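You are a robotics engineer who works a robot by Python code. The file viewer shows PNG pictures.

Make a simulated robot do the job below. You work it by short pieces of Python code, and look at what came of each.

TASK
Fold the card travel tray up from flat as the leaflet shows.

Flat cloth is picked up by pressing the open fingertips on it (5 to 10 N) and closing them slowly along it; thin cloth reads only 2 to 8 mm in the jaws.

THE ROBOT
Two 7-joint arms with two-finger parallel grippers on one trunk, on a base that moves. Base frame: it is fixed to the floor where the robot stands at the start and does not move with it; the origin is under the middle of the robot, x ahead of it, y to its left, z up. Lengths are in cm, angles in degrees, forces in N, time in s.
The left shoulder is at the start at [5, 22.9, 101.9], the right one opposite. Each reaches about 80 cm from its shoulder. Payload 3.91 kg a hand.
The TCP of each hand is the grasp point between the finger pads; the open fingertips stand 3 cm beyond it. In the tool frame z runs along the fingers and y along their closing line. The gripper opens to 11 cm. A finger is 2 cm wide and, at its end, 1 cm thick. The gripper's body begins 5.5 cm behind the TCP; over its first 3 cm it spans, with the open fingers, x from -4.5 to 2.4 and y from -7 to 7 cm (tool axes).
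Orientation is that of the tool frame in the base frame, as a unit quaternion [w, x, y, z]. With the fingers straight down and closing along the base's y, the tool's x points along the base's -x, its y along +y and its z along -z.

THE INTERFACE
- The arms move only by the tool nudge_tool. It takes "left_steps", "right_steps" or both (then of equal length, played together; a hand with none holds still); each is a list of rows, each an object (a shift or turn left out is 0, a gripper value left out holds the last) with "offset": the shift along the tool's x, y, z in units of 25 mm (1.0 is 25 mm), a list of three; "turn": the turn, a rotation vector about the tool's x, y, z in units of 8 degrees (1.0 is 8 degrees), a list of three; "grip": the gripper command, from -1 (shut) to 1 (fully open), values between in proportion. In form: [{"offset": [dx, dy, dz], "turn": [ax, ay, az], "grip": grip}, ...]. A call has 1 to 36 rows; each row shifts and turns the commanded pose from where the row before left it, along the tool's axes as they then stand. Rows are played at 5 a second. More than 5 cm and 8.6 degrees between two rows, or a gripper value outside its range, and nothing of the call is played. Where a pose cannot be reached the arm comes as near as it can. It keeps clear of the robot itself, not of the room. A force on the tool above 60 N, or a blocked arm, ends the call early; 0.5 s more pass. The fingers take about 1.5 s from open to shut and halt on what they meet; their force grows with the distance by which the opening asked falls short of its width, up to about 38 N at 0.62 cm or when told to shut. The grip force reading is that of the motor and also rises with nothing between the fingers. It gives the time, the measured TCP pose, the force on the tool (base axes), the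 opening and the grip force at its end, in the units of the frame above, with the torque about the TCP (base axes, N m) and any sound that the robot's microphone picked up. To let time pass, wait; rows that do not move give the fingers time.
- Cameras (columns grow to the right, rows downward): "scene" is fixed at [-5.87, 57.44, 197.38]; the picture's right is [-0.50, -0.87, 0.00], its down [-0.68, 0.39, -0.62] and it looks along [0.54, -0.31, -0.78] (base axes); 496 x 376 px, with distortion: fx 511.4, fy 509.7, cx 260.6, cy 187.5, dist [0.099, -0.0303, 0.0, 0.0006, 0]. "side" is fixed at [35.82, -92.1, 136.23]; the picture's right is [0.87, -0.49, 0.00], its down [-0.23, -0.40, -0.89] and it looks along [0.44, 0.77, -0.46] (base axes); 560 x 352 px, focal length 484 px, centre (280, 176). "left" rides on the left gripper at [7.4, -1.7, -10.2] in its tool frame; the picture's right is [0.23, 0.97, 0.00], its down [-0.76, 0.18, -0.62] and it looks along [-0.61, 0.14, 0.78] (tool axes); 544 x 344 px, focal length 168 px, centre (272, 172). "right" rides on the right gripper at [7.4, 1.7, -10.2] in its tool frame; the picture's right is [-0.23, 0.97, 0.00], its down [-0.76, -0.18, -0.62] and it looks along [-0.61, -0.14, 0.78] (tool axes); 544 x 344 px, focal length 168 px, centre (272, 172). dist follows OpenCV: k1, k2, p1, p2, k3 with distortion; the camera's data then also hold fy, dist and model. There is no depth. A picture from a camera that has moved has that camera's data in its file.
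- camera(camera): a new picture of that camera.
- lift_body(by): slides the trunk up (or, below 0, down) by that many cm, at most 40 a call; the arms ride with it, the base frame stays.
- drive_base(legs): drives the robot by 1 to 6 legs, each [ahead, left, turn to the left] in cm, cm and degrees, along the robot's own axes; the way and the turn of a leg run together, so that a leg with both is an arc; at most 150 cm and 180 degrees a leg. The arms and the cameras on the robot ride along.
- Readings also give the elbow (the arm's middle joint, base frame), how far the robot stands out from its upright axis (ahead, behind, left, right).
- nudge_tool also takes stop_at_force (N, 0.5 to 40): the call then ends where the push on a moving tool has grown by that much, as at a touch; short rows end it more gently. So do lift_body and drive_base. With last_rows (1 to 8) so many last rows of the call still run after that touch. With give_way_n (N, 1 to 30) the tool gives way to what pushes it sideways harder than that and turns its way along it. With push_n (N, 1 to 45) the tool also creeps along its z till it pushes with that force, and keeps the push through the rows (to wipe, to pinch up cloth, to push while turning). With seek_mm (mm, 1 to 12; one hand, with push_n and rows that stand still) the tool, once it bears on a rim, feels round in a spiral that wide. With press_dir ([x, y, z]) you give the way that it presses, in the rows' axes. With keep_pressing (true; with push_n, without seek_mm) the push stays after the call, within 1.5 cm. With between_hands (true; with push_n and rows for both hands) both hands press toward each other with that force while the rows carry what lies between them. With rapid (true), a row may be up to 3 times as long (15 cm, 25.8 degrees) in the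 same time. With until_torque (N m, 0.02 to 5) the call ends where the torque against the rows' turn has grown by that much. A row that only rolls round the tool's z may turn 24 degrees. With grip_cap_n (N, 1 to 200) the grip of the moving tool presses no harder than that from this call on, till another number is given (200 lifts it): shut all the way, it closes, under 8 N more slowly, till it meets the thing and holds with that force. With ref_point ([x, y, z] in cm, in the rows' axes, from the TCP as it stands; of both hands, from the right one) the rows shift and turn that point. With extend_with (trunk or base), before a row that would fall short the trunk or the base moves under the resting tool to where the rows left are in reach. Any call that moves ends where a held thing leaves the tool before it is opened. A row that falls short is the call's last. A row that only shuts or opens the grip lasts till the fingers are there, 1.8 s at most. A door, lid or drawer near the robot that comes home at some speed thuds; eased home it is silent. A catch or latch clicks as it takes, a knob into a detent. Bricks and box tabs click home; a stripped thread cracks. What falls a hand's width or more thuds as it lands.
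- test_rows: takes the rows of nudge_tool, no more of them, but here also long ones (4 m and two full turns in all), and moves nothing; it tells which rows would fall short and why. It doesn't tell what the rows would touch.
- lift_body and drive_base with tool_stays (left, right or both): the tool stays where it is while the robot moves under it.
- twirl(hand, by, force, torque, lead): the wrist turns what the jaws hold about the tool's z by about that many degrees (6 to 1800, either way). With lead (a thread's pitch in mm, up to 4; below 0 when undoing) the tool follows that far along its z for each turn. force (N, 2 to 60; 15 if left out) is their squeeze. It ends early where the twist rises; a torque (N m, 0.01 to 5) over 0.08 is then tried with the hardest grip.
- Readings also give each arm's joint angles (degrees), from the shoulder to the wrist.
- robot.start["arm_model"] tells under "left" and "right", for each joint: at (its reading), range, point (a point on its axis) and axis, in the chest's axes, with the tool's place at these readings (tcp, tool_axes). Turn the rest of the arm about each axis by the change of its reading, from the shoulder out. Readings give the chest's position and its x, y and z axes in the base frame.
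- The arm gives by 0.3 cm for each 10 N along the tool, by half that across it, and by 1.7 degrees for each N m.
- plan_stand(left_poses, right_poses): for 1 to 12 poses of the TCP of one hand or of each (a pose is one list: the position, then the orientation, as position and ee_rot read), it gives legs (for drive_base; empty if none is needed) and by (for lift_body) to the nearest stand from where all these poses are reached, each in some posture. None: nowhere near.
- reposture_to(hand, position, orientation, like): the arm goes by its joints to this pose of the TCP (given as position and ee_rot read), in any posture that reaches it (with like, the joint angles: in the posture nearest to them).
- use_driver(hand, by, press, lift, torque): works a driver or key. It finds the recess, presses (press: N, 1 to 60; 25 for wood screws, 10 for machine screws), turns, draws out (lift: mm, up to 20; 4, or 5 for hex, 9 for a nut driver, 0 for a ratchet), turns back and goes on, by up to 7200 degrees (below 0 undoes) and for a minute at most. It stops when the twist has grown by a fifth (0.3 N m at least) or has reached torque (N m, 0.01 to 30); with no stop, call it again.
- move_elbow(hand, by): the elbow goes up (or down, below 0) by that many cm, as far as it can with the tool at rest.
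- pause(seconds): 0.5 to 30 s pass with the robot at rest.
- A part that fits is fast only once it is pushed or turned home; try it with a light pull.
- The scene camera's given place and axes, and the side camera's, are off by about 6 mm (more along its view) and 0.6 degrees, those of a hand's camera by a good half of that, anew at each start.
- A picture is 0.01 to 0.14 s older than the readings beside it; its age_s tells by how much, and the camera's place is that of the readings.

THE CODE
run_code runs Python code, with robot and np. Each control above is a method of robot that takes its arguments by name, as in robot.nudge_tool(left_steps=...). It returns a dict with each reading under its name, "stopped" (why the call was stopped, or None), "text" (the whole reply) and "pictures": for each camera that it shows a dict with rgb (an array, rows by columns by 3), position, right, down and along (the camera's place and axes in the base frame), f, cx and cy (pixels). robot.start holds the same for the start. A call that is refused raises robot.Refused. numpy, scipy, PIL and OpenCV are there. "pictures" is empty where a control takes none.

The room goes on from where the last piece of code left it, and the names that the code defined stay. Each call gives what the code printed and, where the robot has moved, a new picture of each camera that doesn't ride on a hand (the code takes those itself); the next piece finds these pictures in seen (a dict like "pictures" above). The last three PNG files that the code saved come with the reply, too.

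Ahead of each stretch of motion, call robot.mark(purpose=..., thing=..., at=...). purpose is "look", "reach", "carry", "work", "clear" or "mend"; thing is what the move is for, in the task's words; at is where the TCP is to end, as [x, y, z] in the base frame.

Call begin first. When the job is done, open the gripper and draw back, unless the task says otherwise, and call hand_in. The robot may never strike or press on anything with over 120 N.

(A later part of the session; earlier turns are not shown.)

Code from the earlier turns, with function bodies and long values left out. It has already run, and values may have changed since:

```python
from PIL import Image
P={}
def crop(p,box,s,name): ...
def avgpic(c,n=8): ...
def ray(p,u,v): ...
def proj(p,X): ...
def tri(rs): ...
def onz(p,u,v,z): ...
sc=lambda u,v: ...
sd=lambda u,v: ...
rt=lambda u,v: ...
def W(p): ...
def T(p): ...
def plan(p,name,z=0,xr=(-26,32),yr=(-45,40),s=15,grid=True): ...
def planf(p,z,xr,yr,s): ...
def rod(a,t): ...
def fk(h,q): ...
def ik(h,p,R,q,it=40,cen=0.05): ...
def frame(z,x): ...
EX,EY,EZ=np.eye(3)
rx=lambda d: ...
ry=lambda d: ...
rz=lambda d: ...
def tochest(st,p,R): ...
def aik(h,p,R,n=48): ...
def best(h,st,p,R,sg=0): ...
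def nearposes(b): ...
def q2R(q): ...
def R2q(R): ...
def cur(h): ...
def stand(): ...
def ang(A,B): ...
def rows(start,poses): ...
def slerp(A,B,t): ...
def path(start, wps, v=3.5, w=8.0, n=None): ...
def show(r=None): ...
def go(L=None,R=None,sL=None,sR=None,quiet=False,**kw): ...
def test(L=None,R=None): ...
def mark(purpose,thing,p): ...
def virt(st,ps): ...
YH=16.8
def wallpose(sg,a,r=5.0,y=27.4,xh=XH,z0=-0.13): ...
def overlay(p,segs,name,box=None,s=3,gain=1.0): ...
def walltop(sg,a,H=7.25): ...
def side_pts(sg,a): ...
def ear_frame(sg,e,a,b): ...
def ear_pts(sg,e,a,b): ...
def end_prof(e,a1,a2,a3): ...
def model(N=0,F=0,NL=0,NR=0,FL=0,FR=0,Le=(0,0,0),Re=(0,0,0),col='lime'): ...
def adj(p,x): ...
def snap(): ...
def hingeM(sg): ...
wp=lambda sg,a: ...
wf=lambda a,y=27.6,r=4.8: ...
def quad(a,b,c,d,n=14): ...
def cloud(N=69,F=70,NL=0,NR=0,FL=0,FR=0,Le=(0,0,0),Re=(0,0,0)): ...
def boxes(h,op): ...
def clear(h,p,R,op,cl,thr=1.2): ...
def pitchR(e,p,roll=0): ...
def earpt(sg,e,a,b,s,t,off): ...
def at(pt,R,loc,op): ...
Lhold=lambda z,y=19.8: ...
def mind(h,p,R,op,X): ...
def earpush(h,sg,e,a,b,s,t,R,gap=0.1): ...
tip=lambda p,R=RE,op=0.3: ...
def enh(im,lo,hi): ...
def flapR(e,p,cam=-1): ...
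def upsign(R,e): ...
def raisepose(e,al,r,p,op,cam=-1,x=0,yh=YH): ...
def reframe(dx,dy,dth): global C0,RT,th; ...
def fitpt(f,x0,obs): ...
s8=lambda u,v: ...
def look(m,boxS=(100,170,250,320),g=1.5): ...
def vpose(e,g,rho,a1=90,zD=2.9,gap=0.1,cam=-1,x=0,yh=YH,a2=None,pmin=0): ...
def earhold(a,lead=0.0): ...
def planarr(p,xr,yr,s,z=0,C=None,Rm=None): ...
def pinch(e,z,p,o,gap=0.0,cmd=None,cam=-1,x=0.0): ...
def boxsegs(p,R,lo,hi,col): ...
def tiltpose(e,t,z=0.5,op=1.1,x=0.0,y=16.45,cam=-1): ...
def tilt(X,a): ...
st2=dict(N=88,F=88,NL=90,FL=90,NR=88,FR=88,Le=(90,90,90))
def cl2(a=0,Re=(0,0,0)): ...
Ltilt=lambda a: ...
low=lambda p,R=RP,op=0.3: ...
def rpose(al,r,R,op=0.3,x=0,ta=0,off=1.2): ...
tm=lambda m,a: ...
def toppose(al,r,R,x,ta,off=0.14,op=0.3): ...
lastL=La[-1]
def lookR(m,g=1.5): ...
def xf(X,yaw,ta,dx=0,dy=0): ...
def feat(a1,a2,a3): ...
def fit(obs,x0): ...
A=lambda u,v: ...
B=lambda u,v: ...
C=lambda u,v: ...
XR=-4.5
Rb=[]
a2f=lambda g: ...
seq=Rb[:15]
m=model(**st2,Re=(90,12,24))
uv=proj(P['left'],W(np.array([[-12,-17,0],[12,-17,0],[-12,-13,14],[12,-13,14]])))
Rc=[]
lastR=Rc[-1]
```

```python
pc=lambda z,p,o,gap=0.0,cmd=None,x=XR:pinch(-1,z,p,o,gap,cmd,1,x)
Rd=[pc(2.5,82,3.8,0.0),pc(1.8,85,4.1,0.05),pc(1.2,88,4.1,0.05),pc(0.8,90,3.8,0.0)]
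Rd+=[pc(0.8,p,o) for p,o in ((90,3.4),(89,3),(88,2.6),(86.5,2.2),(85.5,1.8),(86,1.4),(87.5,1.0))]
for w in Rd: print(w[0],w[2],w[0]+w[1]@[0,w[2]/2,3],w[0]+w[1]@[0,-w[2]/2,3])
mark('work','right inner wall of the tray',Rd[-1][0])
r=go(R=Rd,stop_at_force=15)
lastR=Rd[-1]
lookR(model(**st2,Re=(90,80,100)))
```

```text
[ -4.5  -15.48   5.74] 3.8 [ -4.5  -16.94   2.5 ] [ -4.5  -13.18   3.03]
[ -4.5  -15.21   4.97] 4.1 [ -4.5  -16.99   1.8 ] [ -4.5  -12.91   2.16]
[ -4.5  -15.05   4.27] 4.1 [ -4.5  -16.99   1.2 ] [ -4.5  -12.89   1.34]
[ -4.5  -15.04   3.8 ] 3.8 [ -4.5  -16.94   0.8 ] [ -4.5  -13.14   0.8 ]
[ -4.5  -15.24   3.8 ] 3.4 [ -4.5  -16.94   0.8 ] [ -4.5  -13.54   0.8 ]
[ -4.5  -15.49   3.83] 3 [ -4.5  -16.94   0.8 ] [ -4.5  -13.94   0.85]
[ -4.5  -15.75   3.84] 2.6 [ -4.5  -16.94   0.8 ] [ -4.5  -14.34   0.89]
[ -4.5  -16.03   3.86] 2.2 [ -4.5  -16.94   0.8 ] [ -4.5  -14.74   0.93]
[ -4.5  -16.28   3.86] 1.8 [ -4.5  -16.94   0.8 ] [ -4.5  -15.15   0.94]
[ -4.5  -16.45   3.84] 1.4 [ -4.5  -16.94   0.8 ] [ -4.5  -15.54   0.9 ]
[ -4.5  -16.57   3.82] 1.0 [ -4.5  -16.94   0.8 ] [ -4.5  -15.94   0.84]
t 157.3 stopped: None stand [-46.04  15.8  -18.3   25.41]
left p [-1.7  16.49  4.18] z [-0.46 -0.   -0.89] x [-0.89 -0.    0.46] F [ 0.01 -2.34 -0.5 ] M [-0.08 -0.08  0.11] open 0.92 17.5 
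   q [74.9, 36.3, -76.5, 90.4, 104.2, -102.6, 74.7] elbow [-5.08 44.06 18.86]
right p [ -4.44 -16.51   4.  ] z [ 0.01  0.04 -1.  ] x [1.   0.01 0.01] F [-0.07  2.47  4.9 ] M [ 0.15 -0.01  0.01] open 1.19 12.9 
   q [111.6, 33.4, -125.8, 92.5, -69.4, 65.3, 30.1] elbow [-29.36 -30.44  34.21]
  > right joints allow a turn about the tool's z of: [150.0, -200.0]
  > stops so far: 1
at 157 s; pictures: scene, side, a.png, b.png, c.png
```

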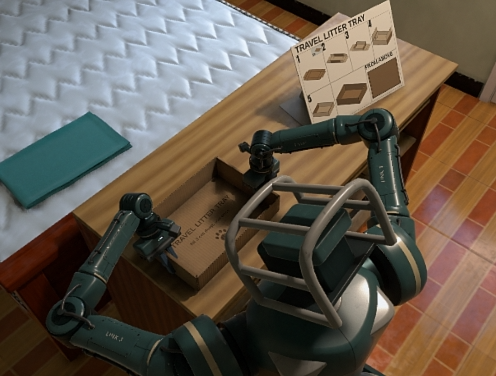

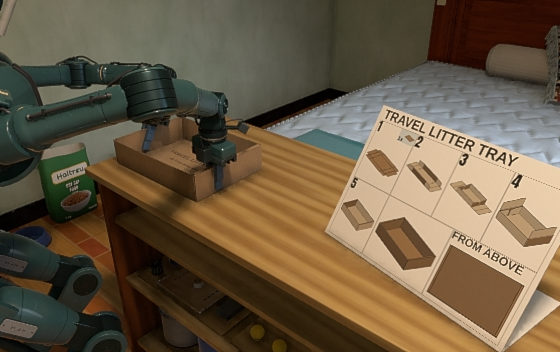

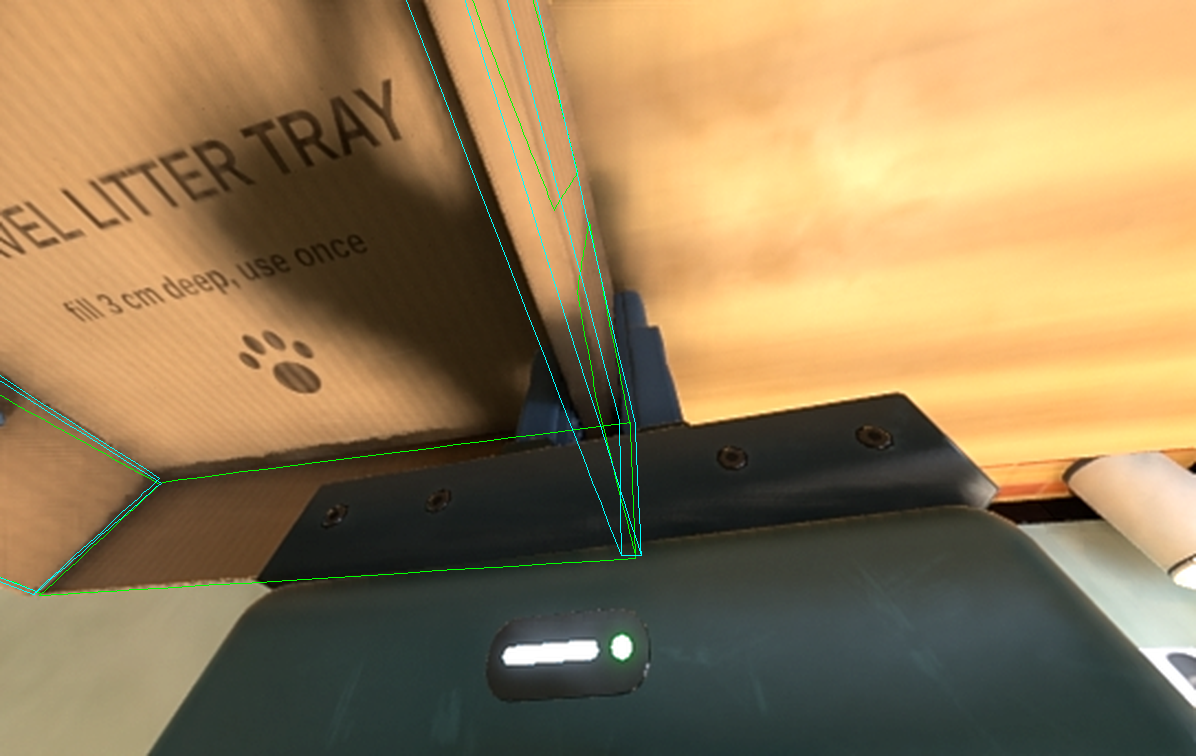

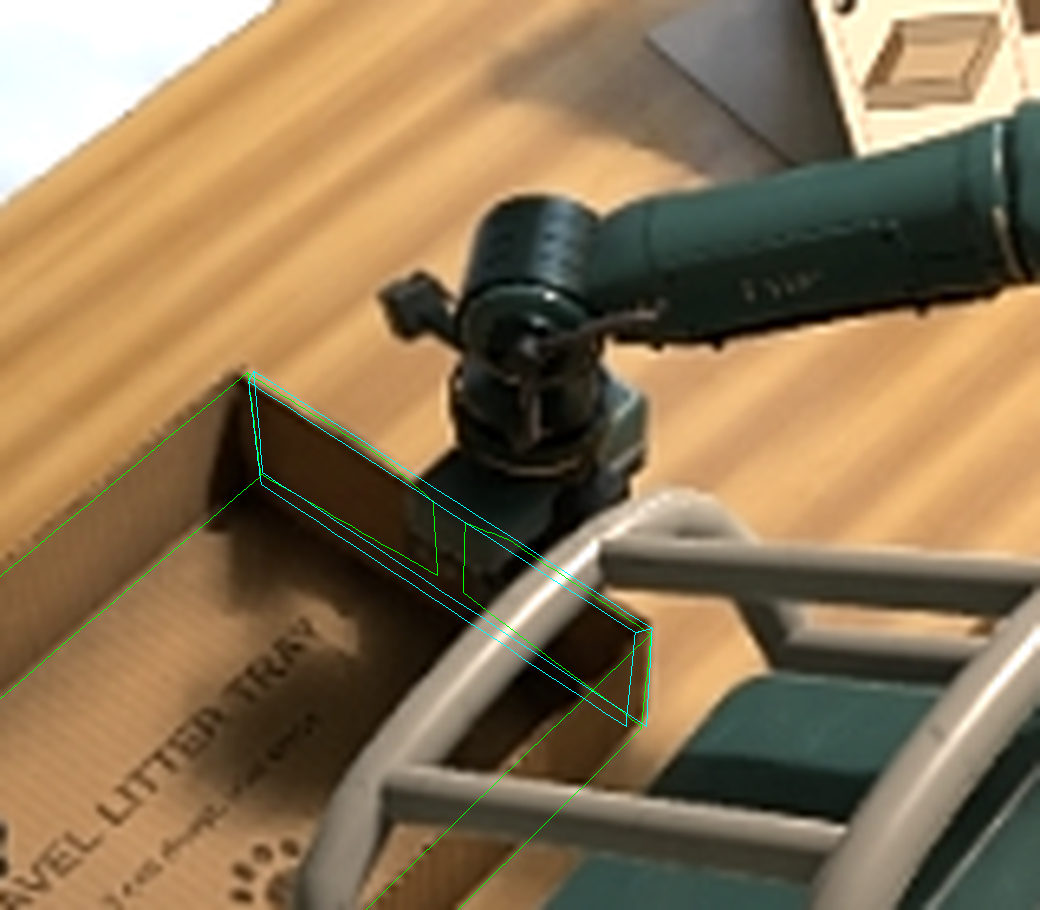

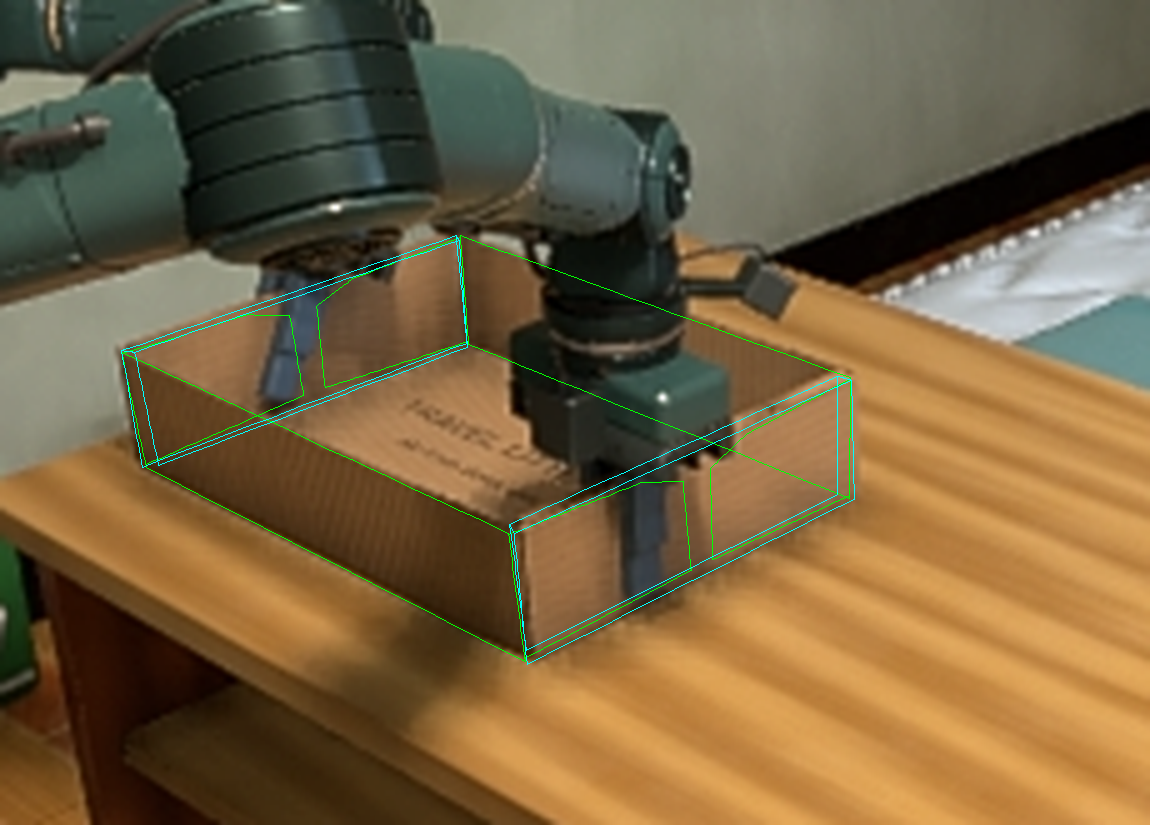

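```python
tp=lambda t,z,op,x,y:tiltpose(-1,t,z=z,op=op,x=x,y=y,cam=1)
Re_=[(lastR[0]+np.array([0,0.1,0.1]),flapR(-1,88.7,cam=1),1.32)]
Re_+=[tp(t,z,1.32,x,16.36) for t,z,x in ((5,1.0,-4.3),(11,1.15,-2.7),(17,1.3,-1.1),(23,1.45,0.5),(28,1.5,2.0))]
for w in Re_: print(w[0],w[0]+w[1]@[-4.5,0,-5.5])
test(None,Re_+[tp(28,-0.3,1.32,2.0,16.42)])
mark('work','right inner wall of the tray',Re_[-1][0])
r=go(R=Re_,sR=lastR,stop_at_force=12)
lastR=Re_[-1]
lookR(model(**st2,Re=(90,70,110)))
```

```text
[ -4.5  -16.47   3.92] [ -9.   -16.6    9.42]
[ -3.66 -16.36   4.07] [ -8.63 -16.36   9.15]
[ -2.39 -16.36   4.27] [ -7.86 -16.36   8.81]
[ -1.12 -16.36   4.43] [ -7.03 -16.36   8.38]
[  0.16 -16.36   4.56] [ -6.14 -16.36   7.87]
[  1.39 -16.36   4.57] [ -5.17 -16.36   7.31]
every row is in reach
t 160.3 stopped: None stand [-46.03  15.81 -18.3   25.4 ]
left p [-1.6  16.53  4.1 ] z [-0.46 -0.01 -0.89] x [-0.89 -0.01  0.46] F [0.04 0.41 0.1 ] M [-0.11 -0.17  0.09] open 0.92 17.6 
   q [74.9, 36.4, -76.5, 90.5, 104.2, -102.7, 74.8] elbow [-4.98 44.22 19.04]
right p [  1.46 -16.35   4.66] z [ 0.47 -0.   -0.88] x [0.88 0.   0.47] F [-0.16 -0.15 -0.1 ] M [ 0.01 -0.   -0.02] open 1.44 0.0 
   q [110.6, 36.9, -125.4, 100.4, -100.8, 45.0, 51.4] elbow [-30.86 -31.79  33.49]
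  > right joints allow a turn about the tool's z of: [120.0, -220.0]
  > stops so far: 1
at 160 s; pictures: scene, side, a.png, b.png, c.png
```

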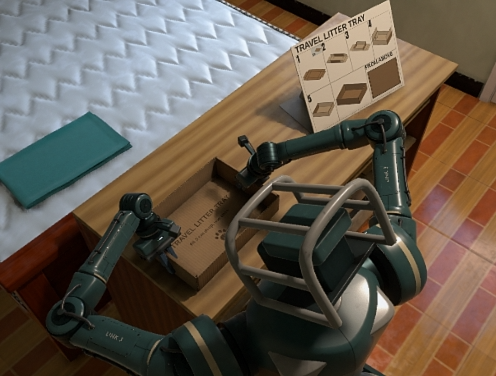

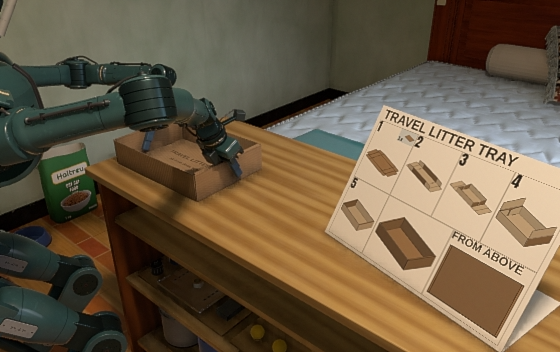

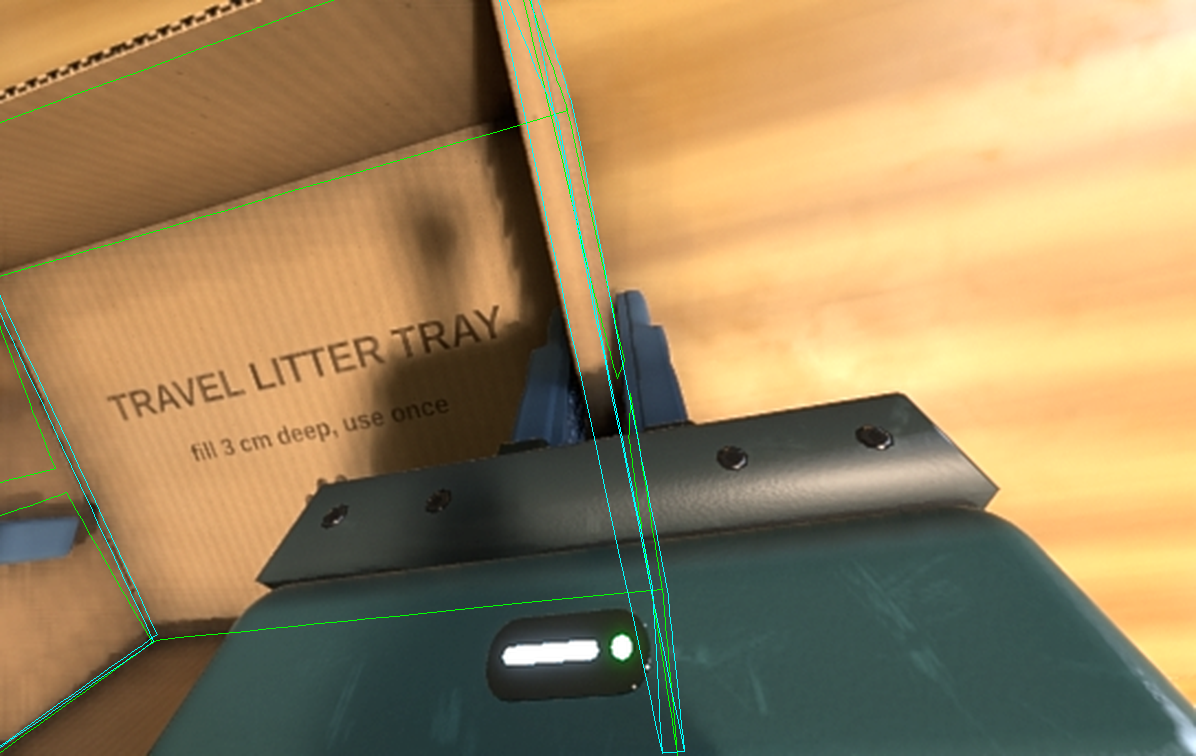

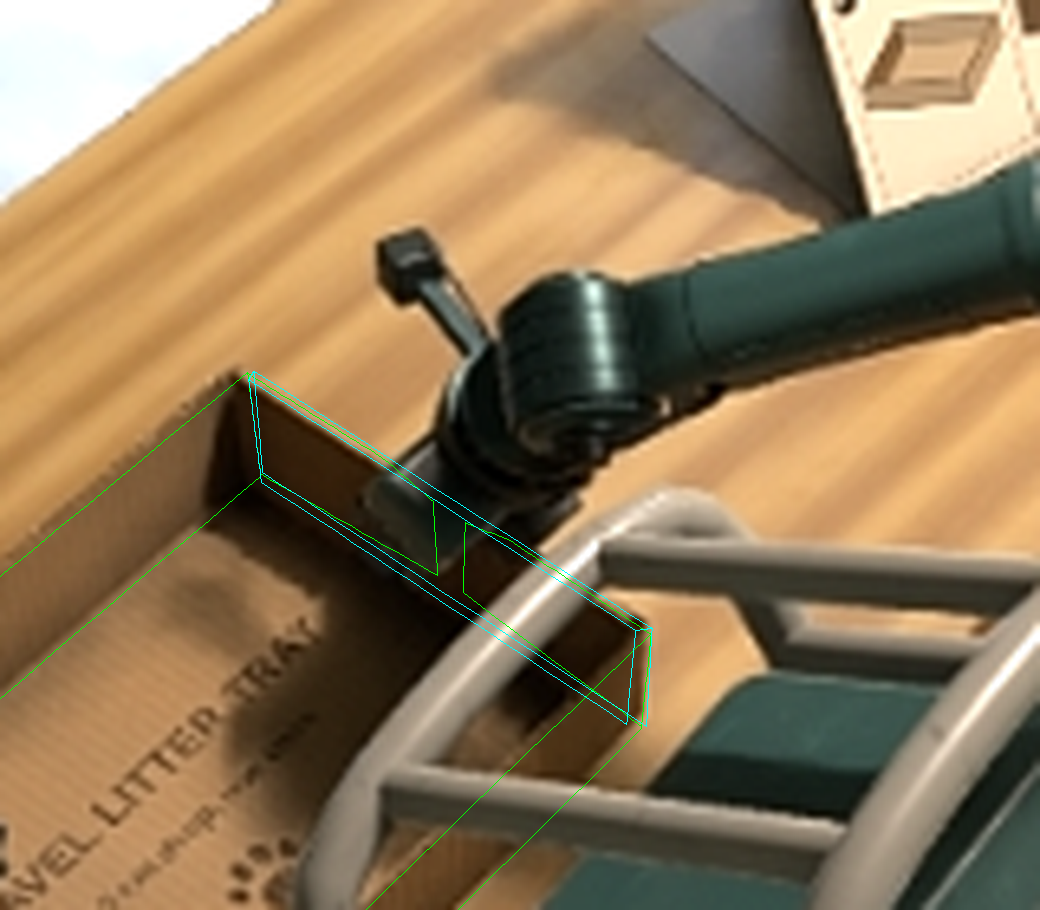

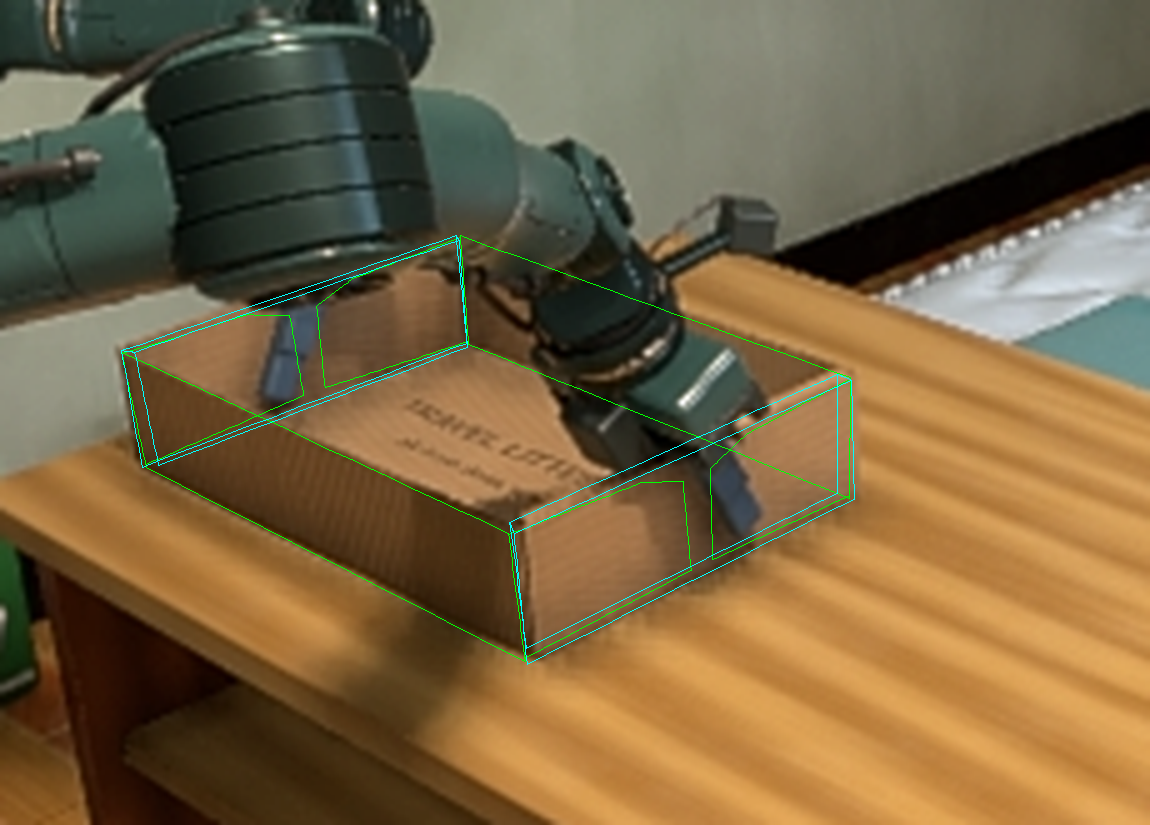

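```python
Rf=[tp(28,1.5,0.0,2.0,16.36)]+[tp(28,z,0.0,2.0,16.42) for z in np.arange(1.3,-0.45,-0.2)]
mark('work','right inner wall of the tray',tp(28,0.7,0,2.0,16.42)[0])
r=go(R=Rf,sR=lastR,stop_at_force=25,grip_cap_n=8)
print(r['text'][-600:])
lookR(model(**st2,Re=(90,90,90)))
```

```text
t 162.8 stopped: None stand [-46.04  15.8  -18.3   25.48]
left p [-1.62 16.55  4.15] z [-0.46 -0.01 -0.89] x [-0.89 -0.01  0.46] F [ 2.52 -1.86 -0.4 ] M [-0.1  -0.05  0.12] open 0.92 17.3 
   q [74.9, 36.3, -76.5, 90.2, 104.2, -102.7, 74.6] elbow [-4.98 44.22 19.04]
right p [  1.36 -16.36   4.  ] z [ 0.47  0.   -0.88] x [0.88 0.01 0.47] F [-4.38 -0.65 21.6 ] M [0.01 0.58 0.22] open 0.97 10.2 
   q [109.4, 36.9, -125.2, 99.9, -101.2, 44.3, 50.8] elbow [-30.51 -31.6   32.58]
  > right joints allow a turn about the tool's z of: [120.0, -220.0]
  > heard: click, click
  > stops so far: 1
0.043, 0.954, 0.171, 0.241]
right_ft_force: [-3.9, -2.1, 21.6]
right_ft_torque: [-0.19, 0.55, 0.22]
right_opening: 0.97
right_grasp_force: 10.2
right_joint angles: [109.4, 36.9, -125.2, 99.9, -101.2, 44.3, 50.8]
right_elbow: [54.87, -13.53, 108.96]
right joints allow a turn about the tool's z of: [120.0, -220.0]
trunk travel left (down, up): [-23.8, 26.5]
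robot x, y, heading: [24.21, 25.81, 1.5]
stands out: [59.0, 29.5, 46.6, 47.5]
chest position: [23.82, 25.9, 101.86]
chest axes: [[0.9996, 0.0284, 0.0019], [-0.0284, 0.9996, -0.0005], [-0.0019, 0.0004, 1.0]]
heard: click, click
stops so far: 1
at 163 s; pictures: scene, side, a.png, b.png, c.png
```

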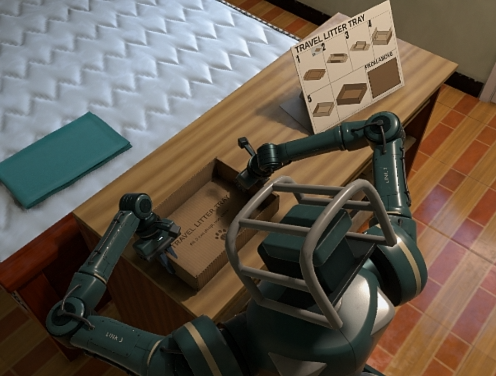

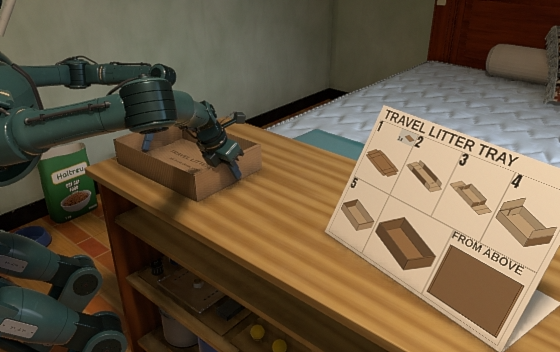

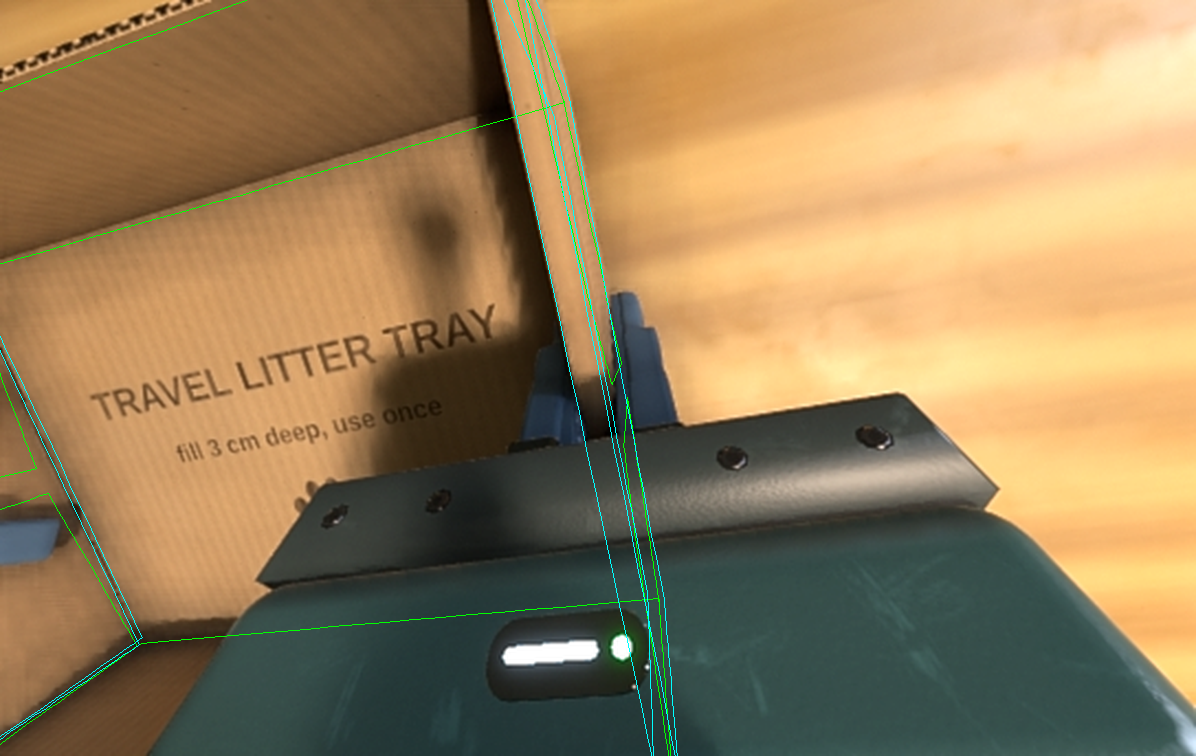

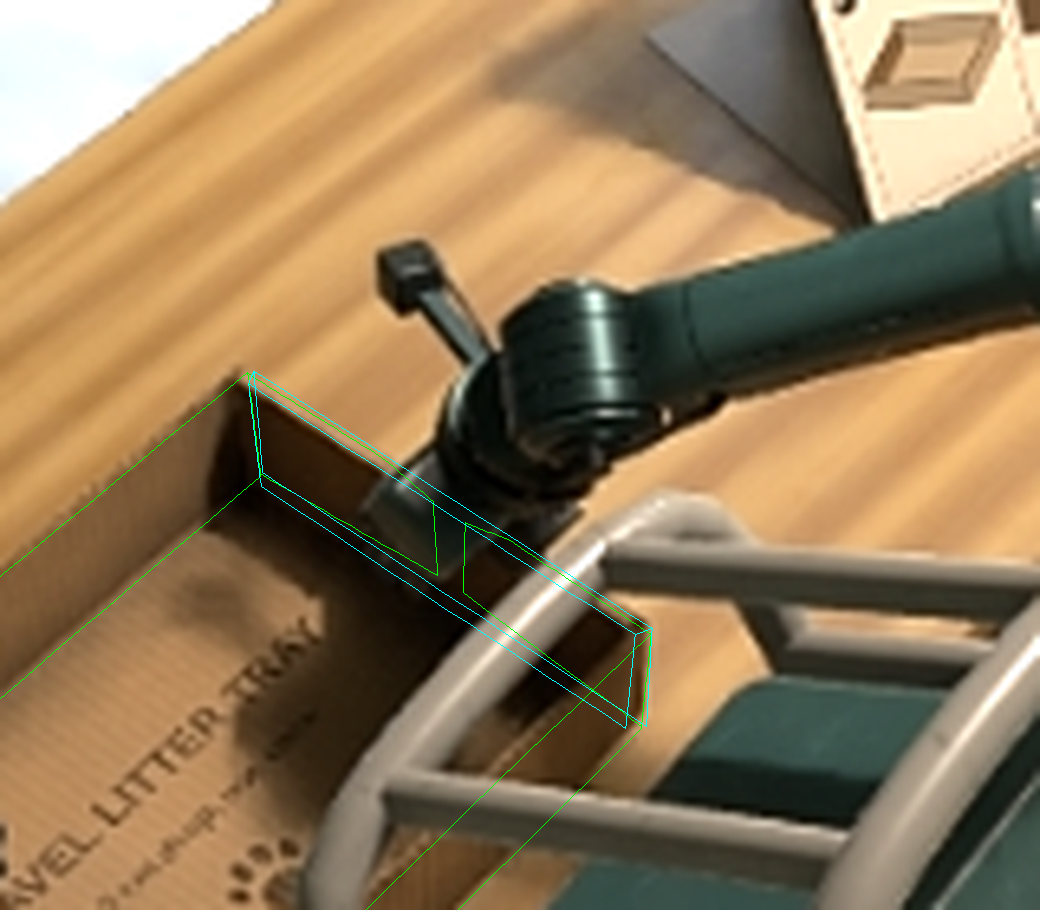

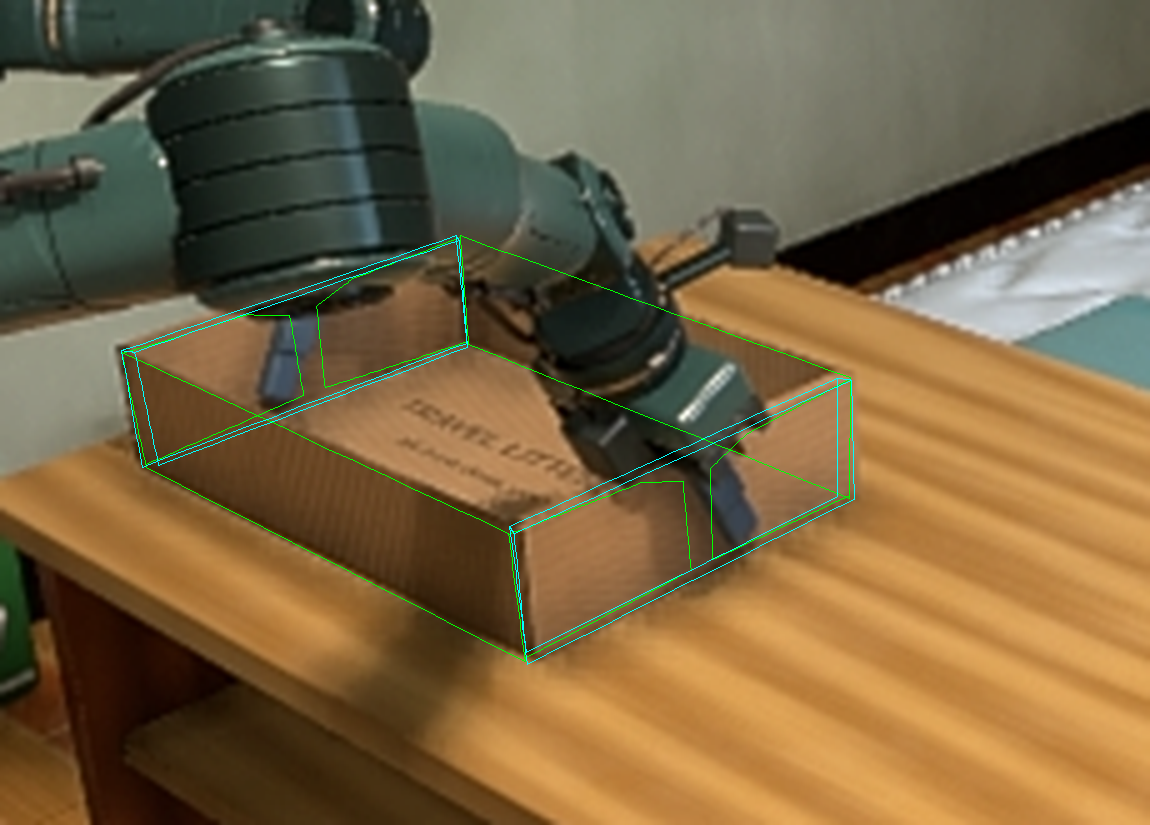

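```python
lastR=Rf[-1]
def back(s,up0):
    p,R=s[0],s[1];z=R[:,2]
    out=[(p+EZ*up0*0.6,R,2.2),(p+EZ*up0,R,3.6),(p+EZ*(up0+0.3)-z*0.4,R,5.0)]
    q=out[-1][0]
    for d,u,o in ((1.5,0.3,6.2),(3.6,1.0,7.4),(6,2.2,8),(8,4.0,8),(9.5,6.2,8),(10.4,8.2,8),(10.8,9.4,8)):
        out.append((q-z*d+EZ*u,R,o))
    return out
Lg=back(lastL,0.4);Rg=back(lastR,1.7)
print(Lg[-1][0],Rg[-1][0])
t_=test(Lg,Rg)
if 'every row' in t_['text']:
    mark('clear','card travel tray',Rg[-1][0])
    r=go(L=Lg,R=Rg,sL=lastL,sR=lastR)
    lastL=Lg[-1];lastR=Rg[-1]
    snap()
    overlay(P['right'],[],'a.png',None,2.4,gain=1.7)
    overlay(P['left'],[],'b.png',None,2.4,gain=1.7)
    overlay(P['side'],[],'c.png',(90,90,290,220),6,gain=1.5)
```

```text
[ 3.47 16.53 24.1 ] [ -3.87 -16.42  24.06]
every row is in reach
t 165.6 stopped: None stand [-46.03  15.81 -18.3   25.37]
left p [ 3.55 16.46 24.13] z [-0.46  0.   -0.89] x [-0.89 -0.    0.46] F [-0.41  1.21  0.2 ] M [ 0.02 -0.02  0.01] open 7.97 0.0 
   q [111.4, 28.5, -97.5, 67.7, 131.4, -113.2, 65.0] elbow [-5.36 40.41 35.33]
right p [ -3.93 -16.42  24.18] z [ 0.47 -0.   -0.88] x [0.88 0.01 0.47] F [ 0.43 -0.58 -0.5 ] M [-0.01  0.04  0.  ] open 8.01 0.2 
   q [132.1, 45.1, -114.6, 105.8, -78.2, 67.2, 39.2] elbow [-38.33 -32.42  40.31]
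  > left joints allow a turn about the tool's z of: [240.0, -130.0]
  > right joints allow a turn about the tool's z of: [140.0, -210.0]
  > stops so far: 1
at 166 s; pictures: scene, side, a.png, b.png, c.png
```

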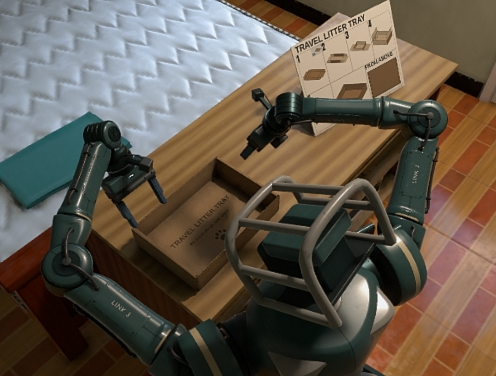

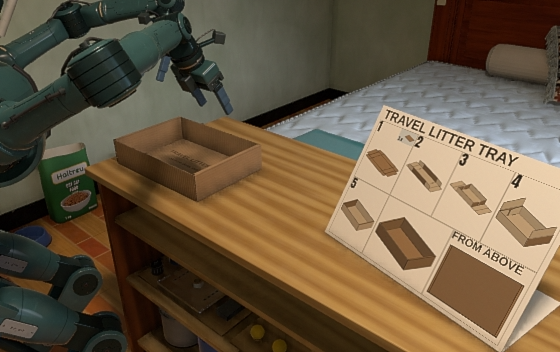

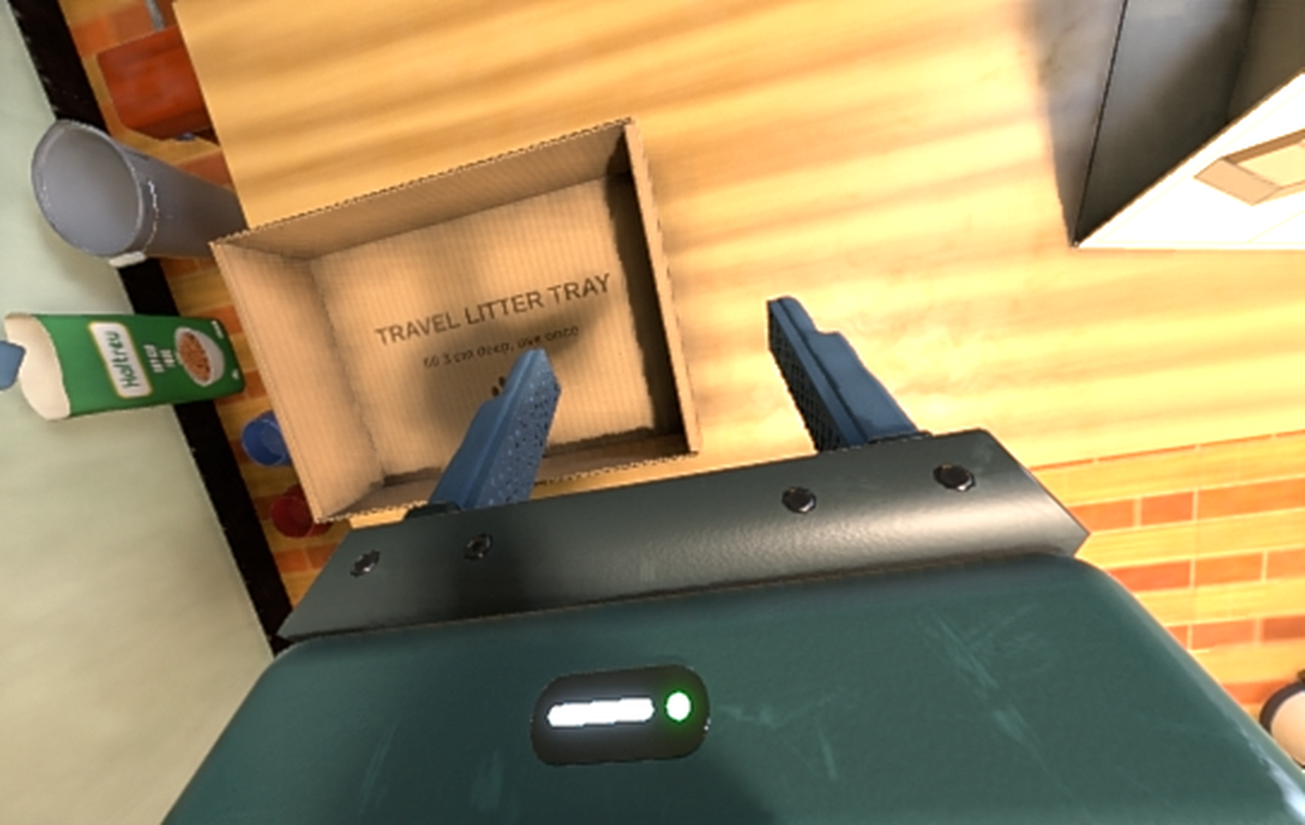

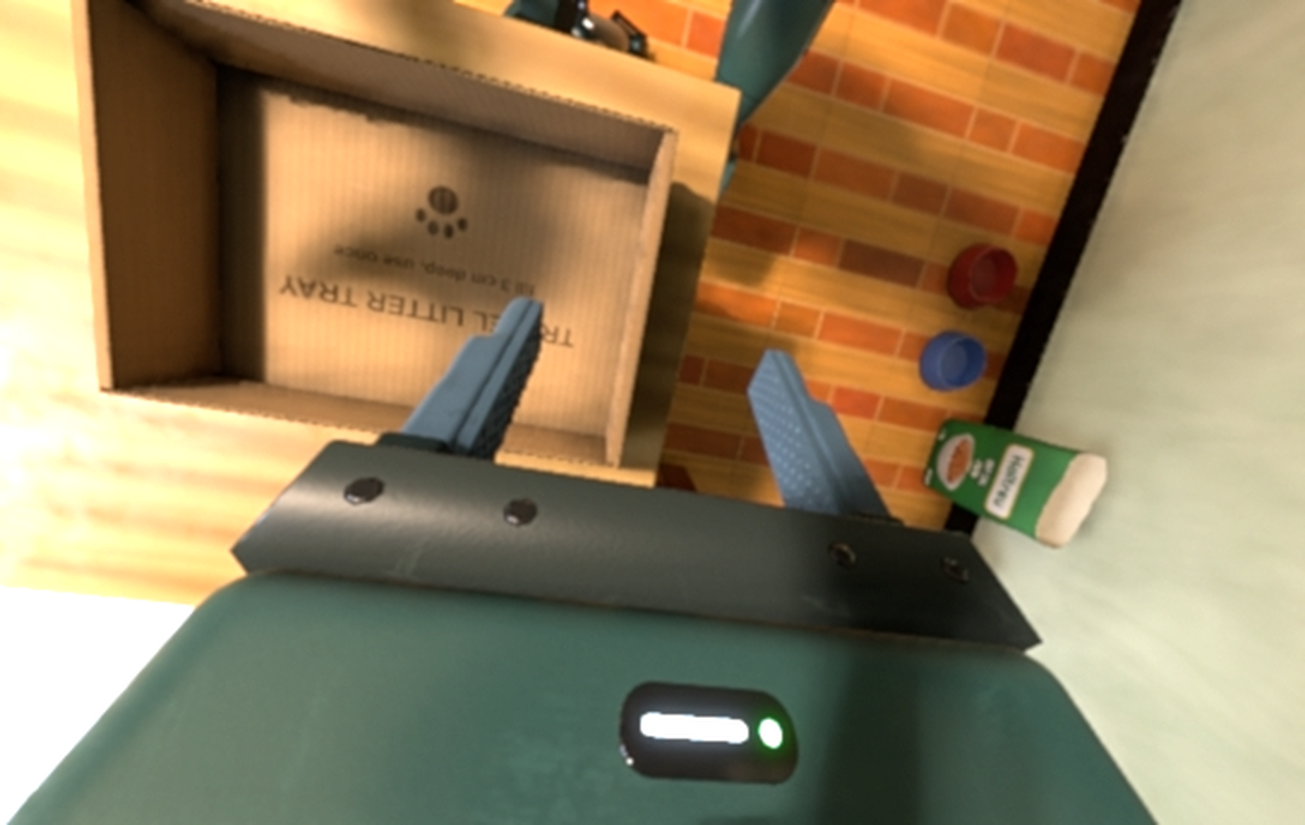

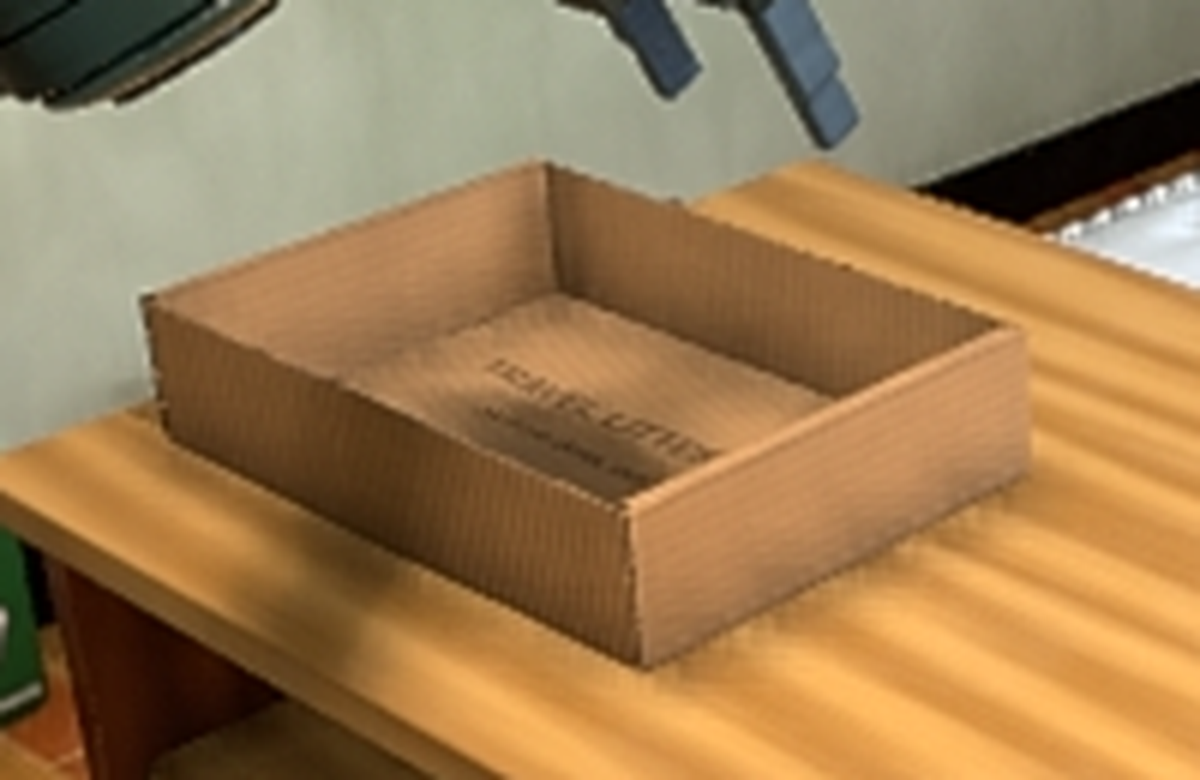

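```python
snap()
m=model(**st2,Re=(90,90,90))
m2=[([xf(q,0.7,0,0.05,0) for q in pts],c) for pts,c in m]
overlay(P['right'],[],'a1.png',(80,90,200,225),6,gain=1.6)
overlay(P['left'],[],'a2.png',(20,0,140,175),4.63,gain=3.0)
a1=Image.open('a1.png');a2=Image.open('a2.png');im=Image.new('RGB',(a1.width+a2.width,a1.height));im.paste(a1,(0,0));im.paste(a2,(a1.width,0))
overlay(P['right'],m2,'a1.png',(80,40,310,225),3.4,gain=1.6)
overlay(P['left'],m2,'a2.png',(20,0,300,205),3.07,gain=2.2)
a1=Image.open('a1.png');a2=Image.open('a2.png');im2=Image.new('RGB',(a1.width+a2.width,a1.height));im2.paste(a1,(0,0));im2.paste(a2,(a1.width,0))
s0=robot.start['pictures']
im3=Image.new('RGB',(1120,728))
for j,PP in enumerate((s0,P)):
    im3.paste(Image.fromarray(np.asarray(PP['side']['rgb']).astype(np.uint8)),(560*j,0));im3.paste(Image.fromarray(np.asarray(PP['scene']['rgb']).astype(np.uint8)),(560*j,352))
im.save('a.png');im2.save('b.png');im3.save('c.png')
```

```text
at 166 s; pictures: a.png, b.png, c.png
```

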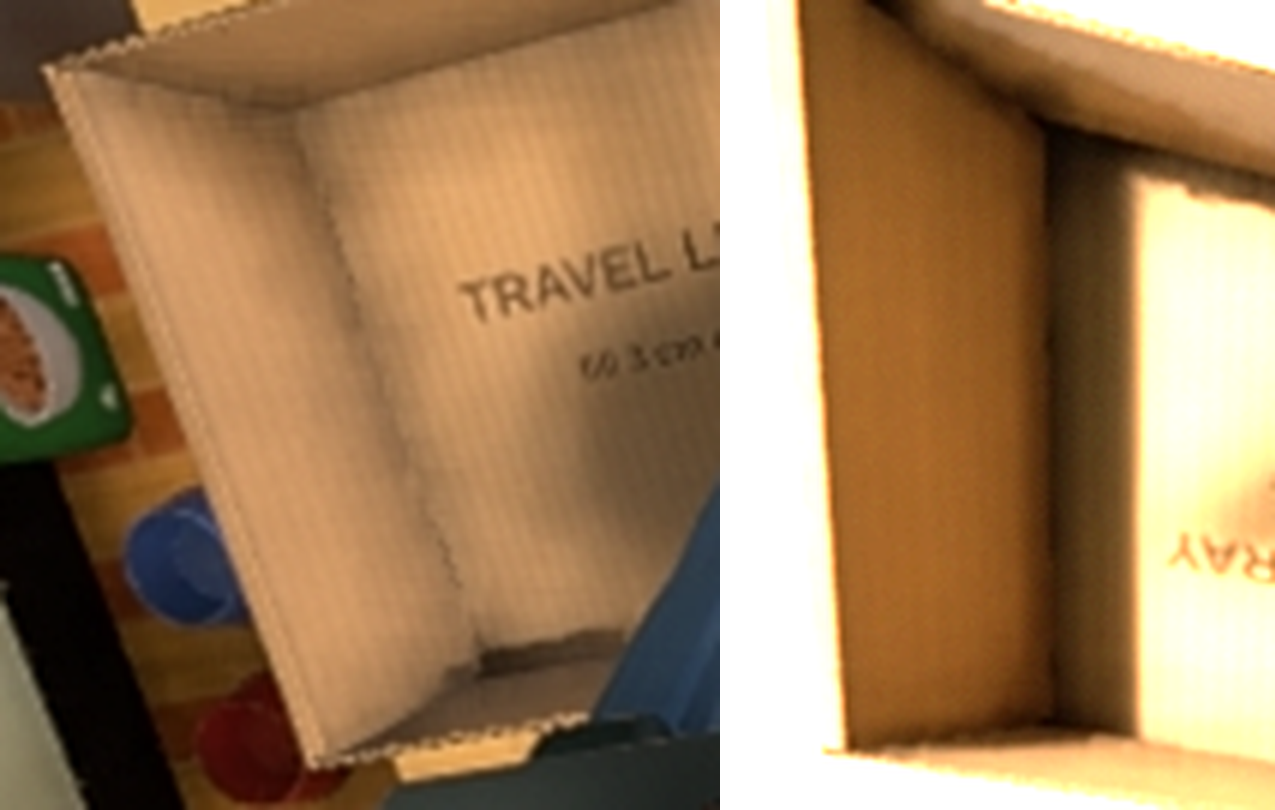

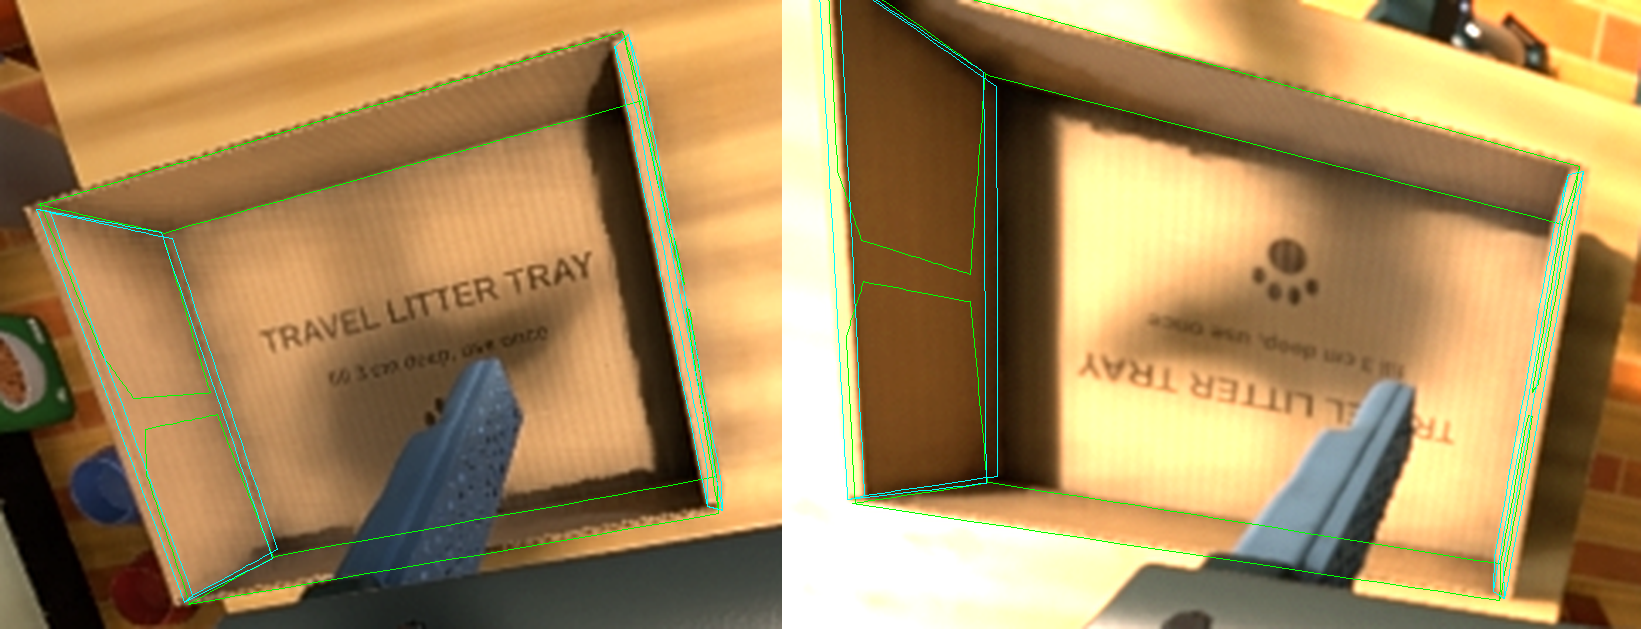

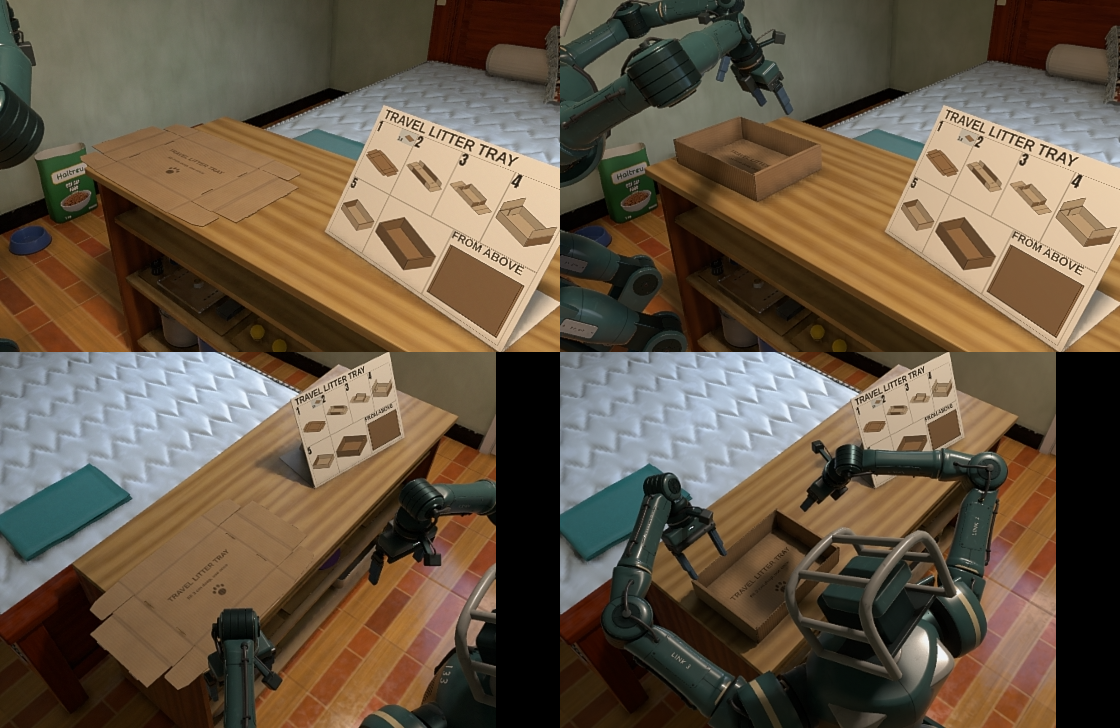

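Request:
hand_in()

```text
Handed in.
```

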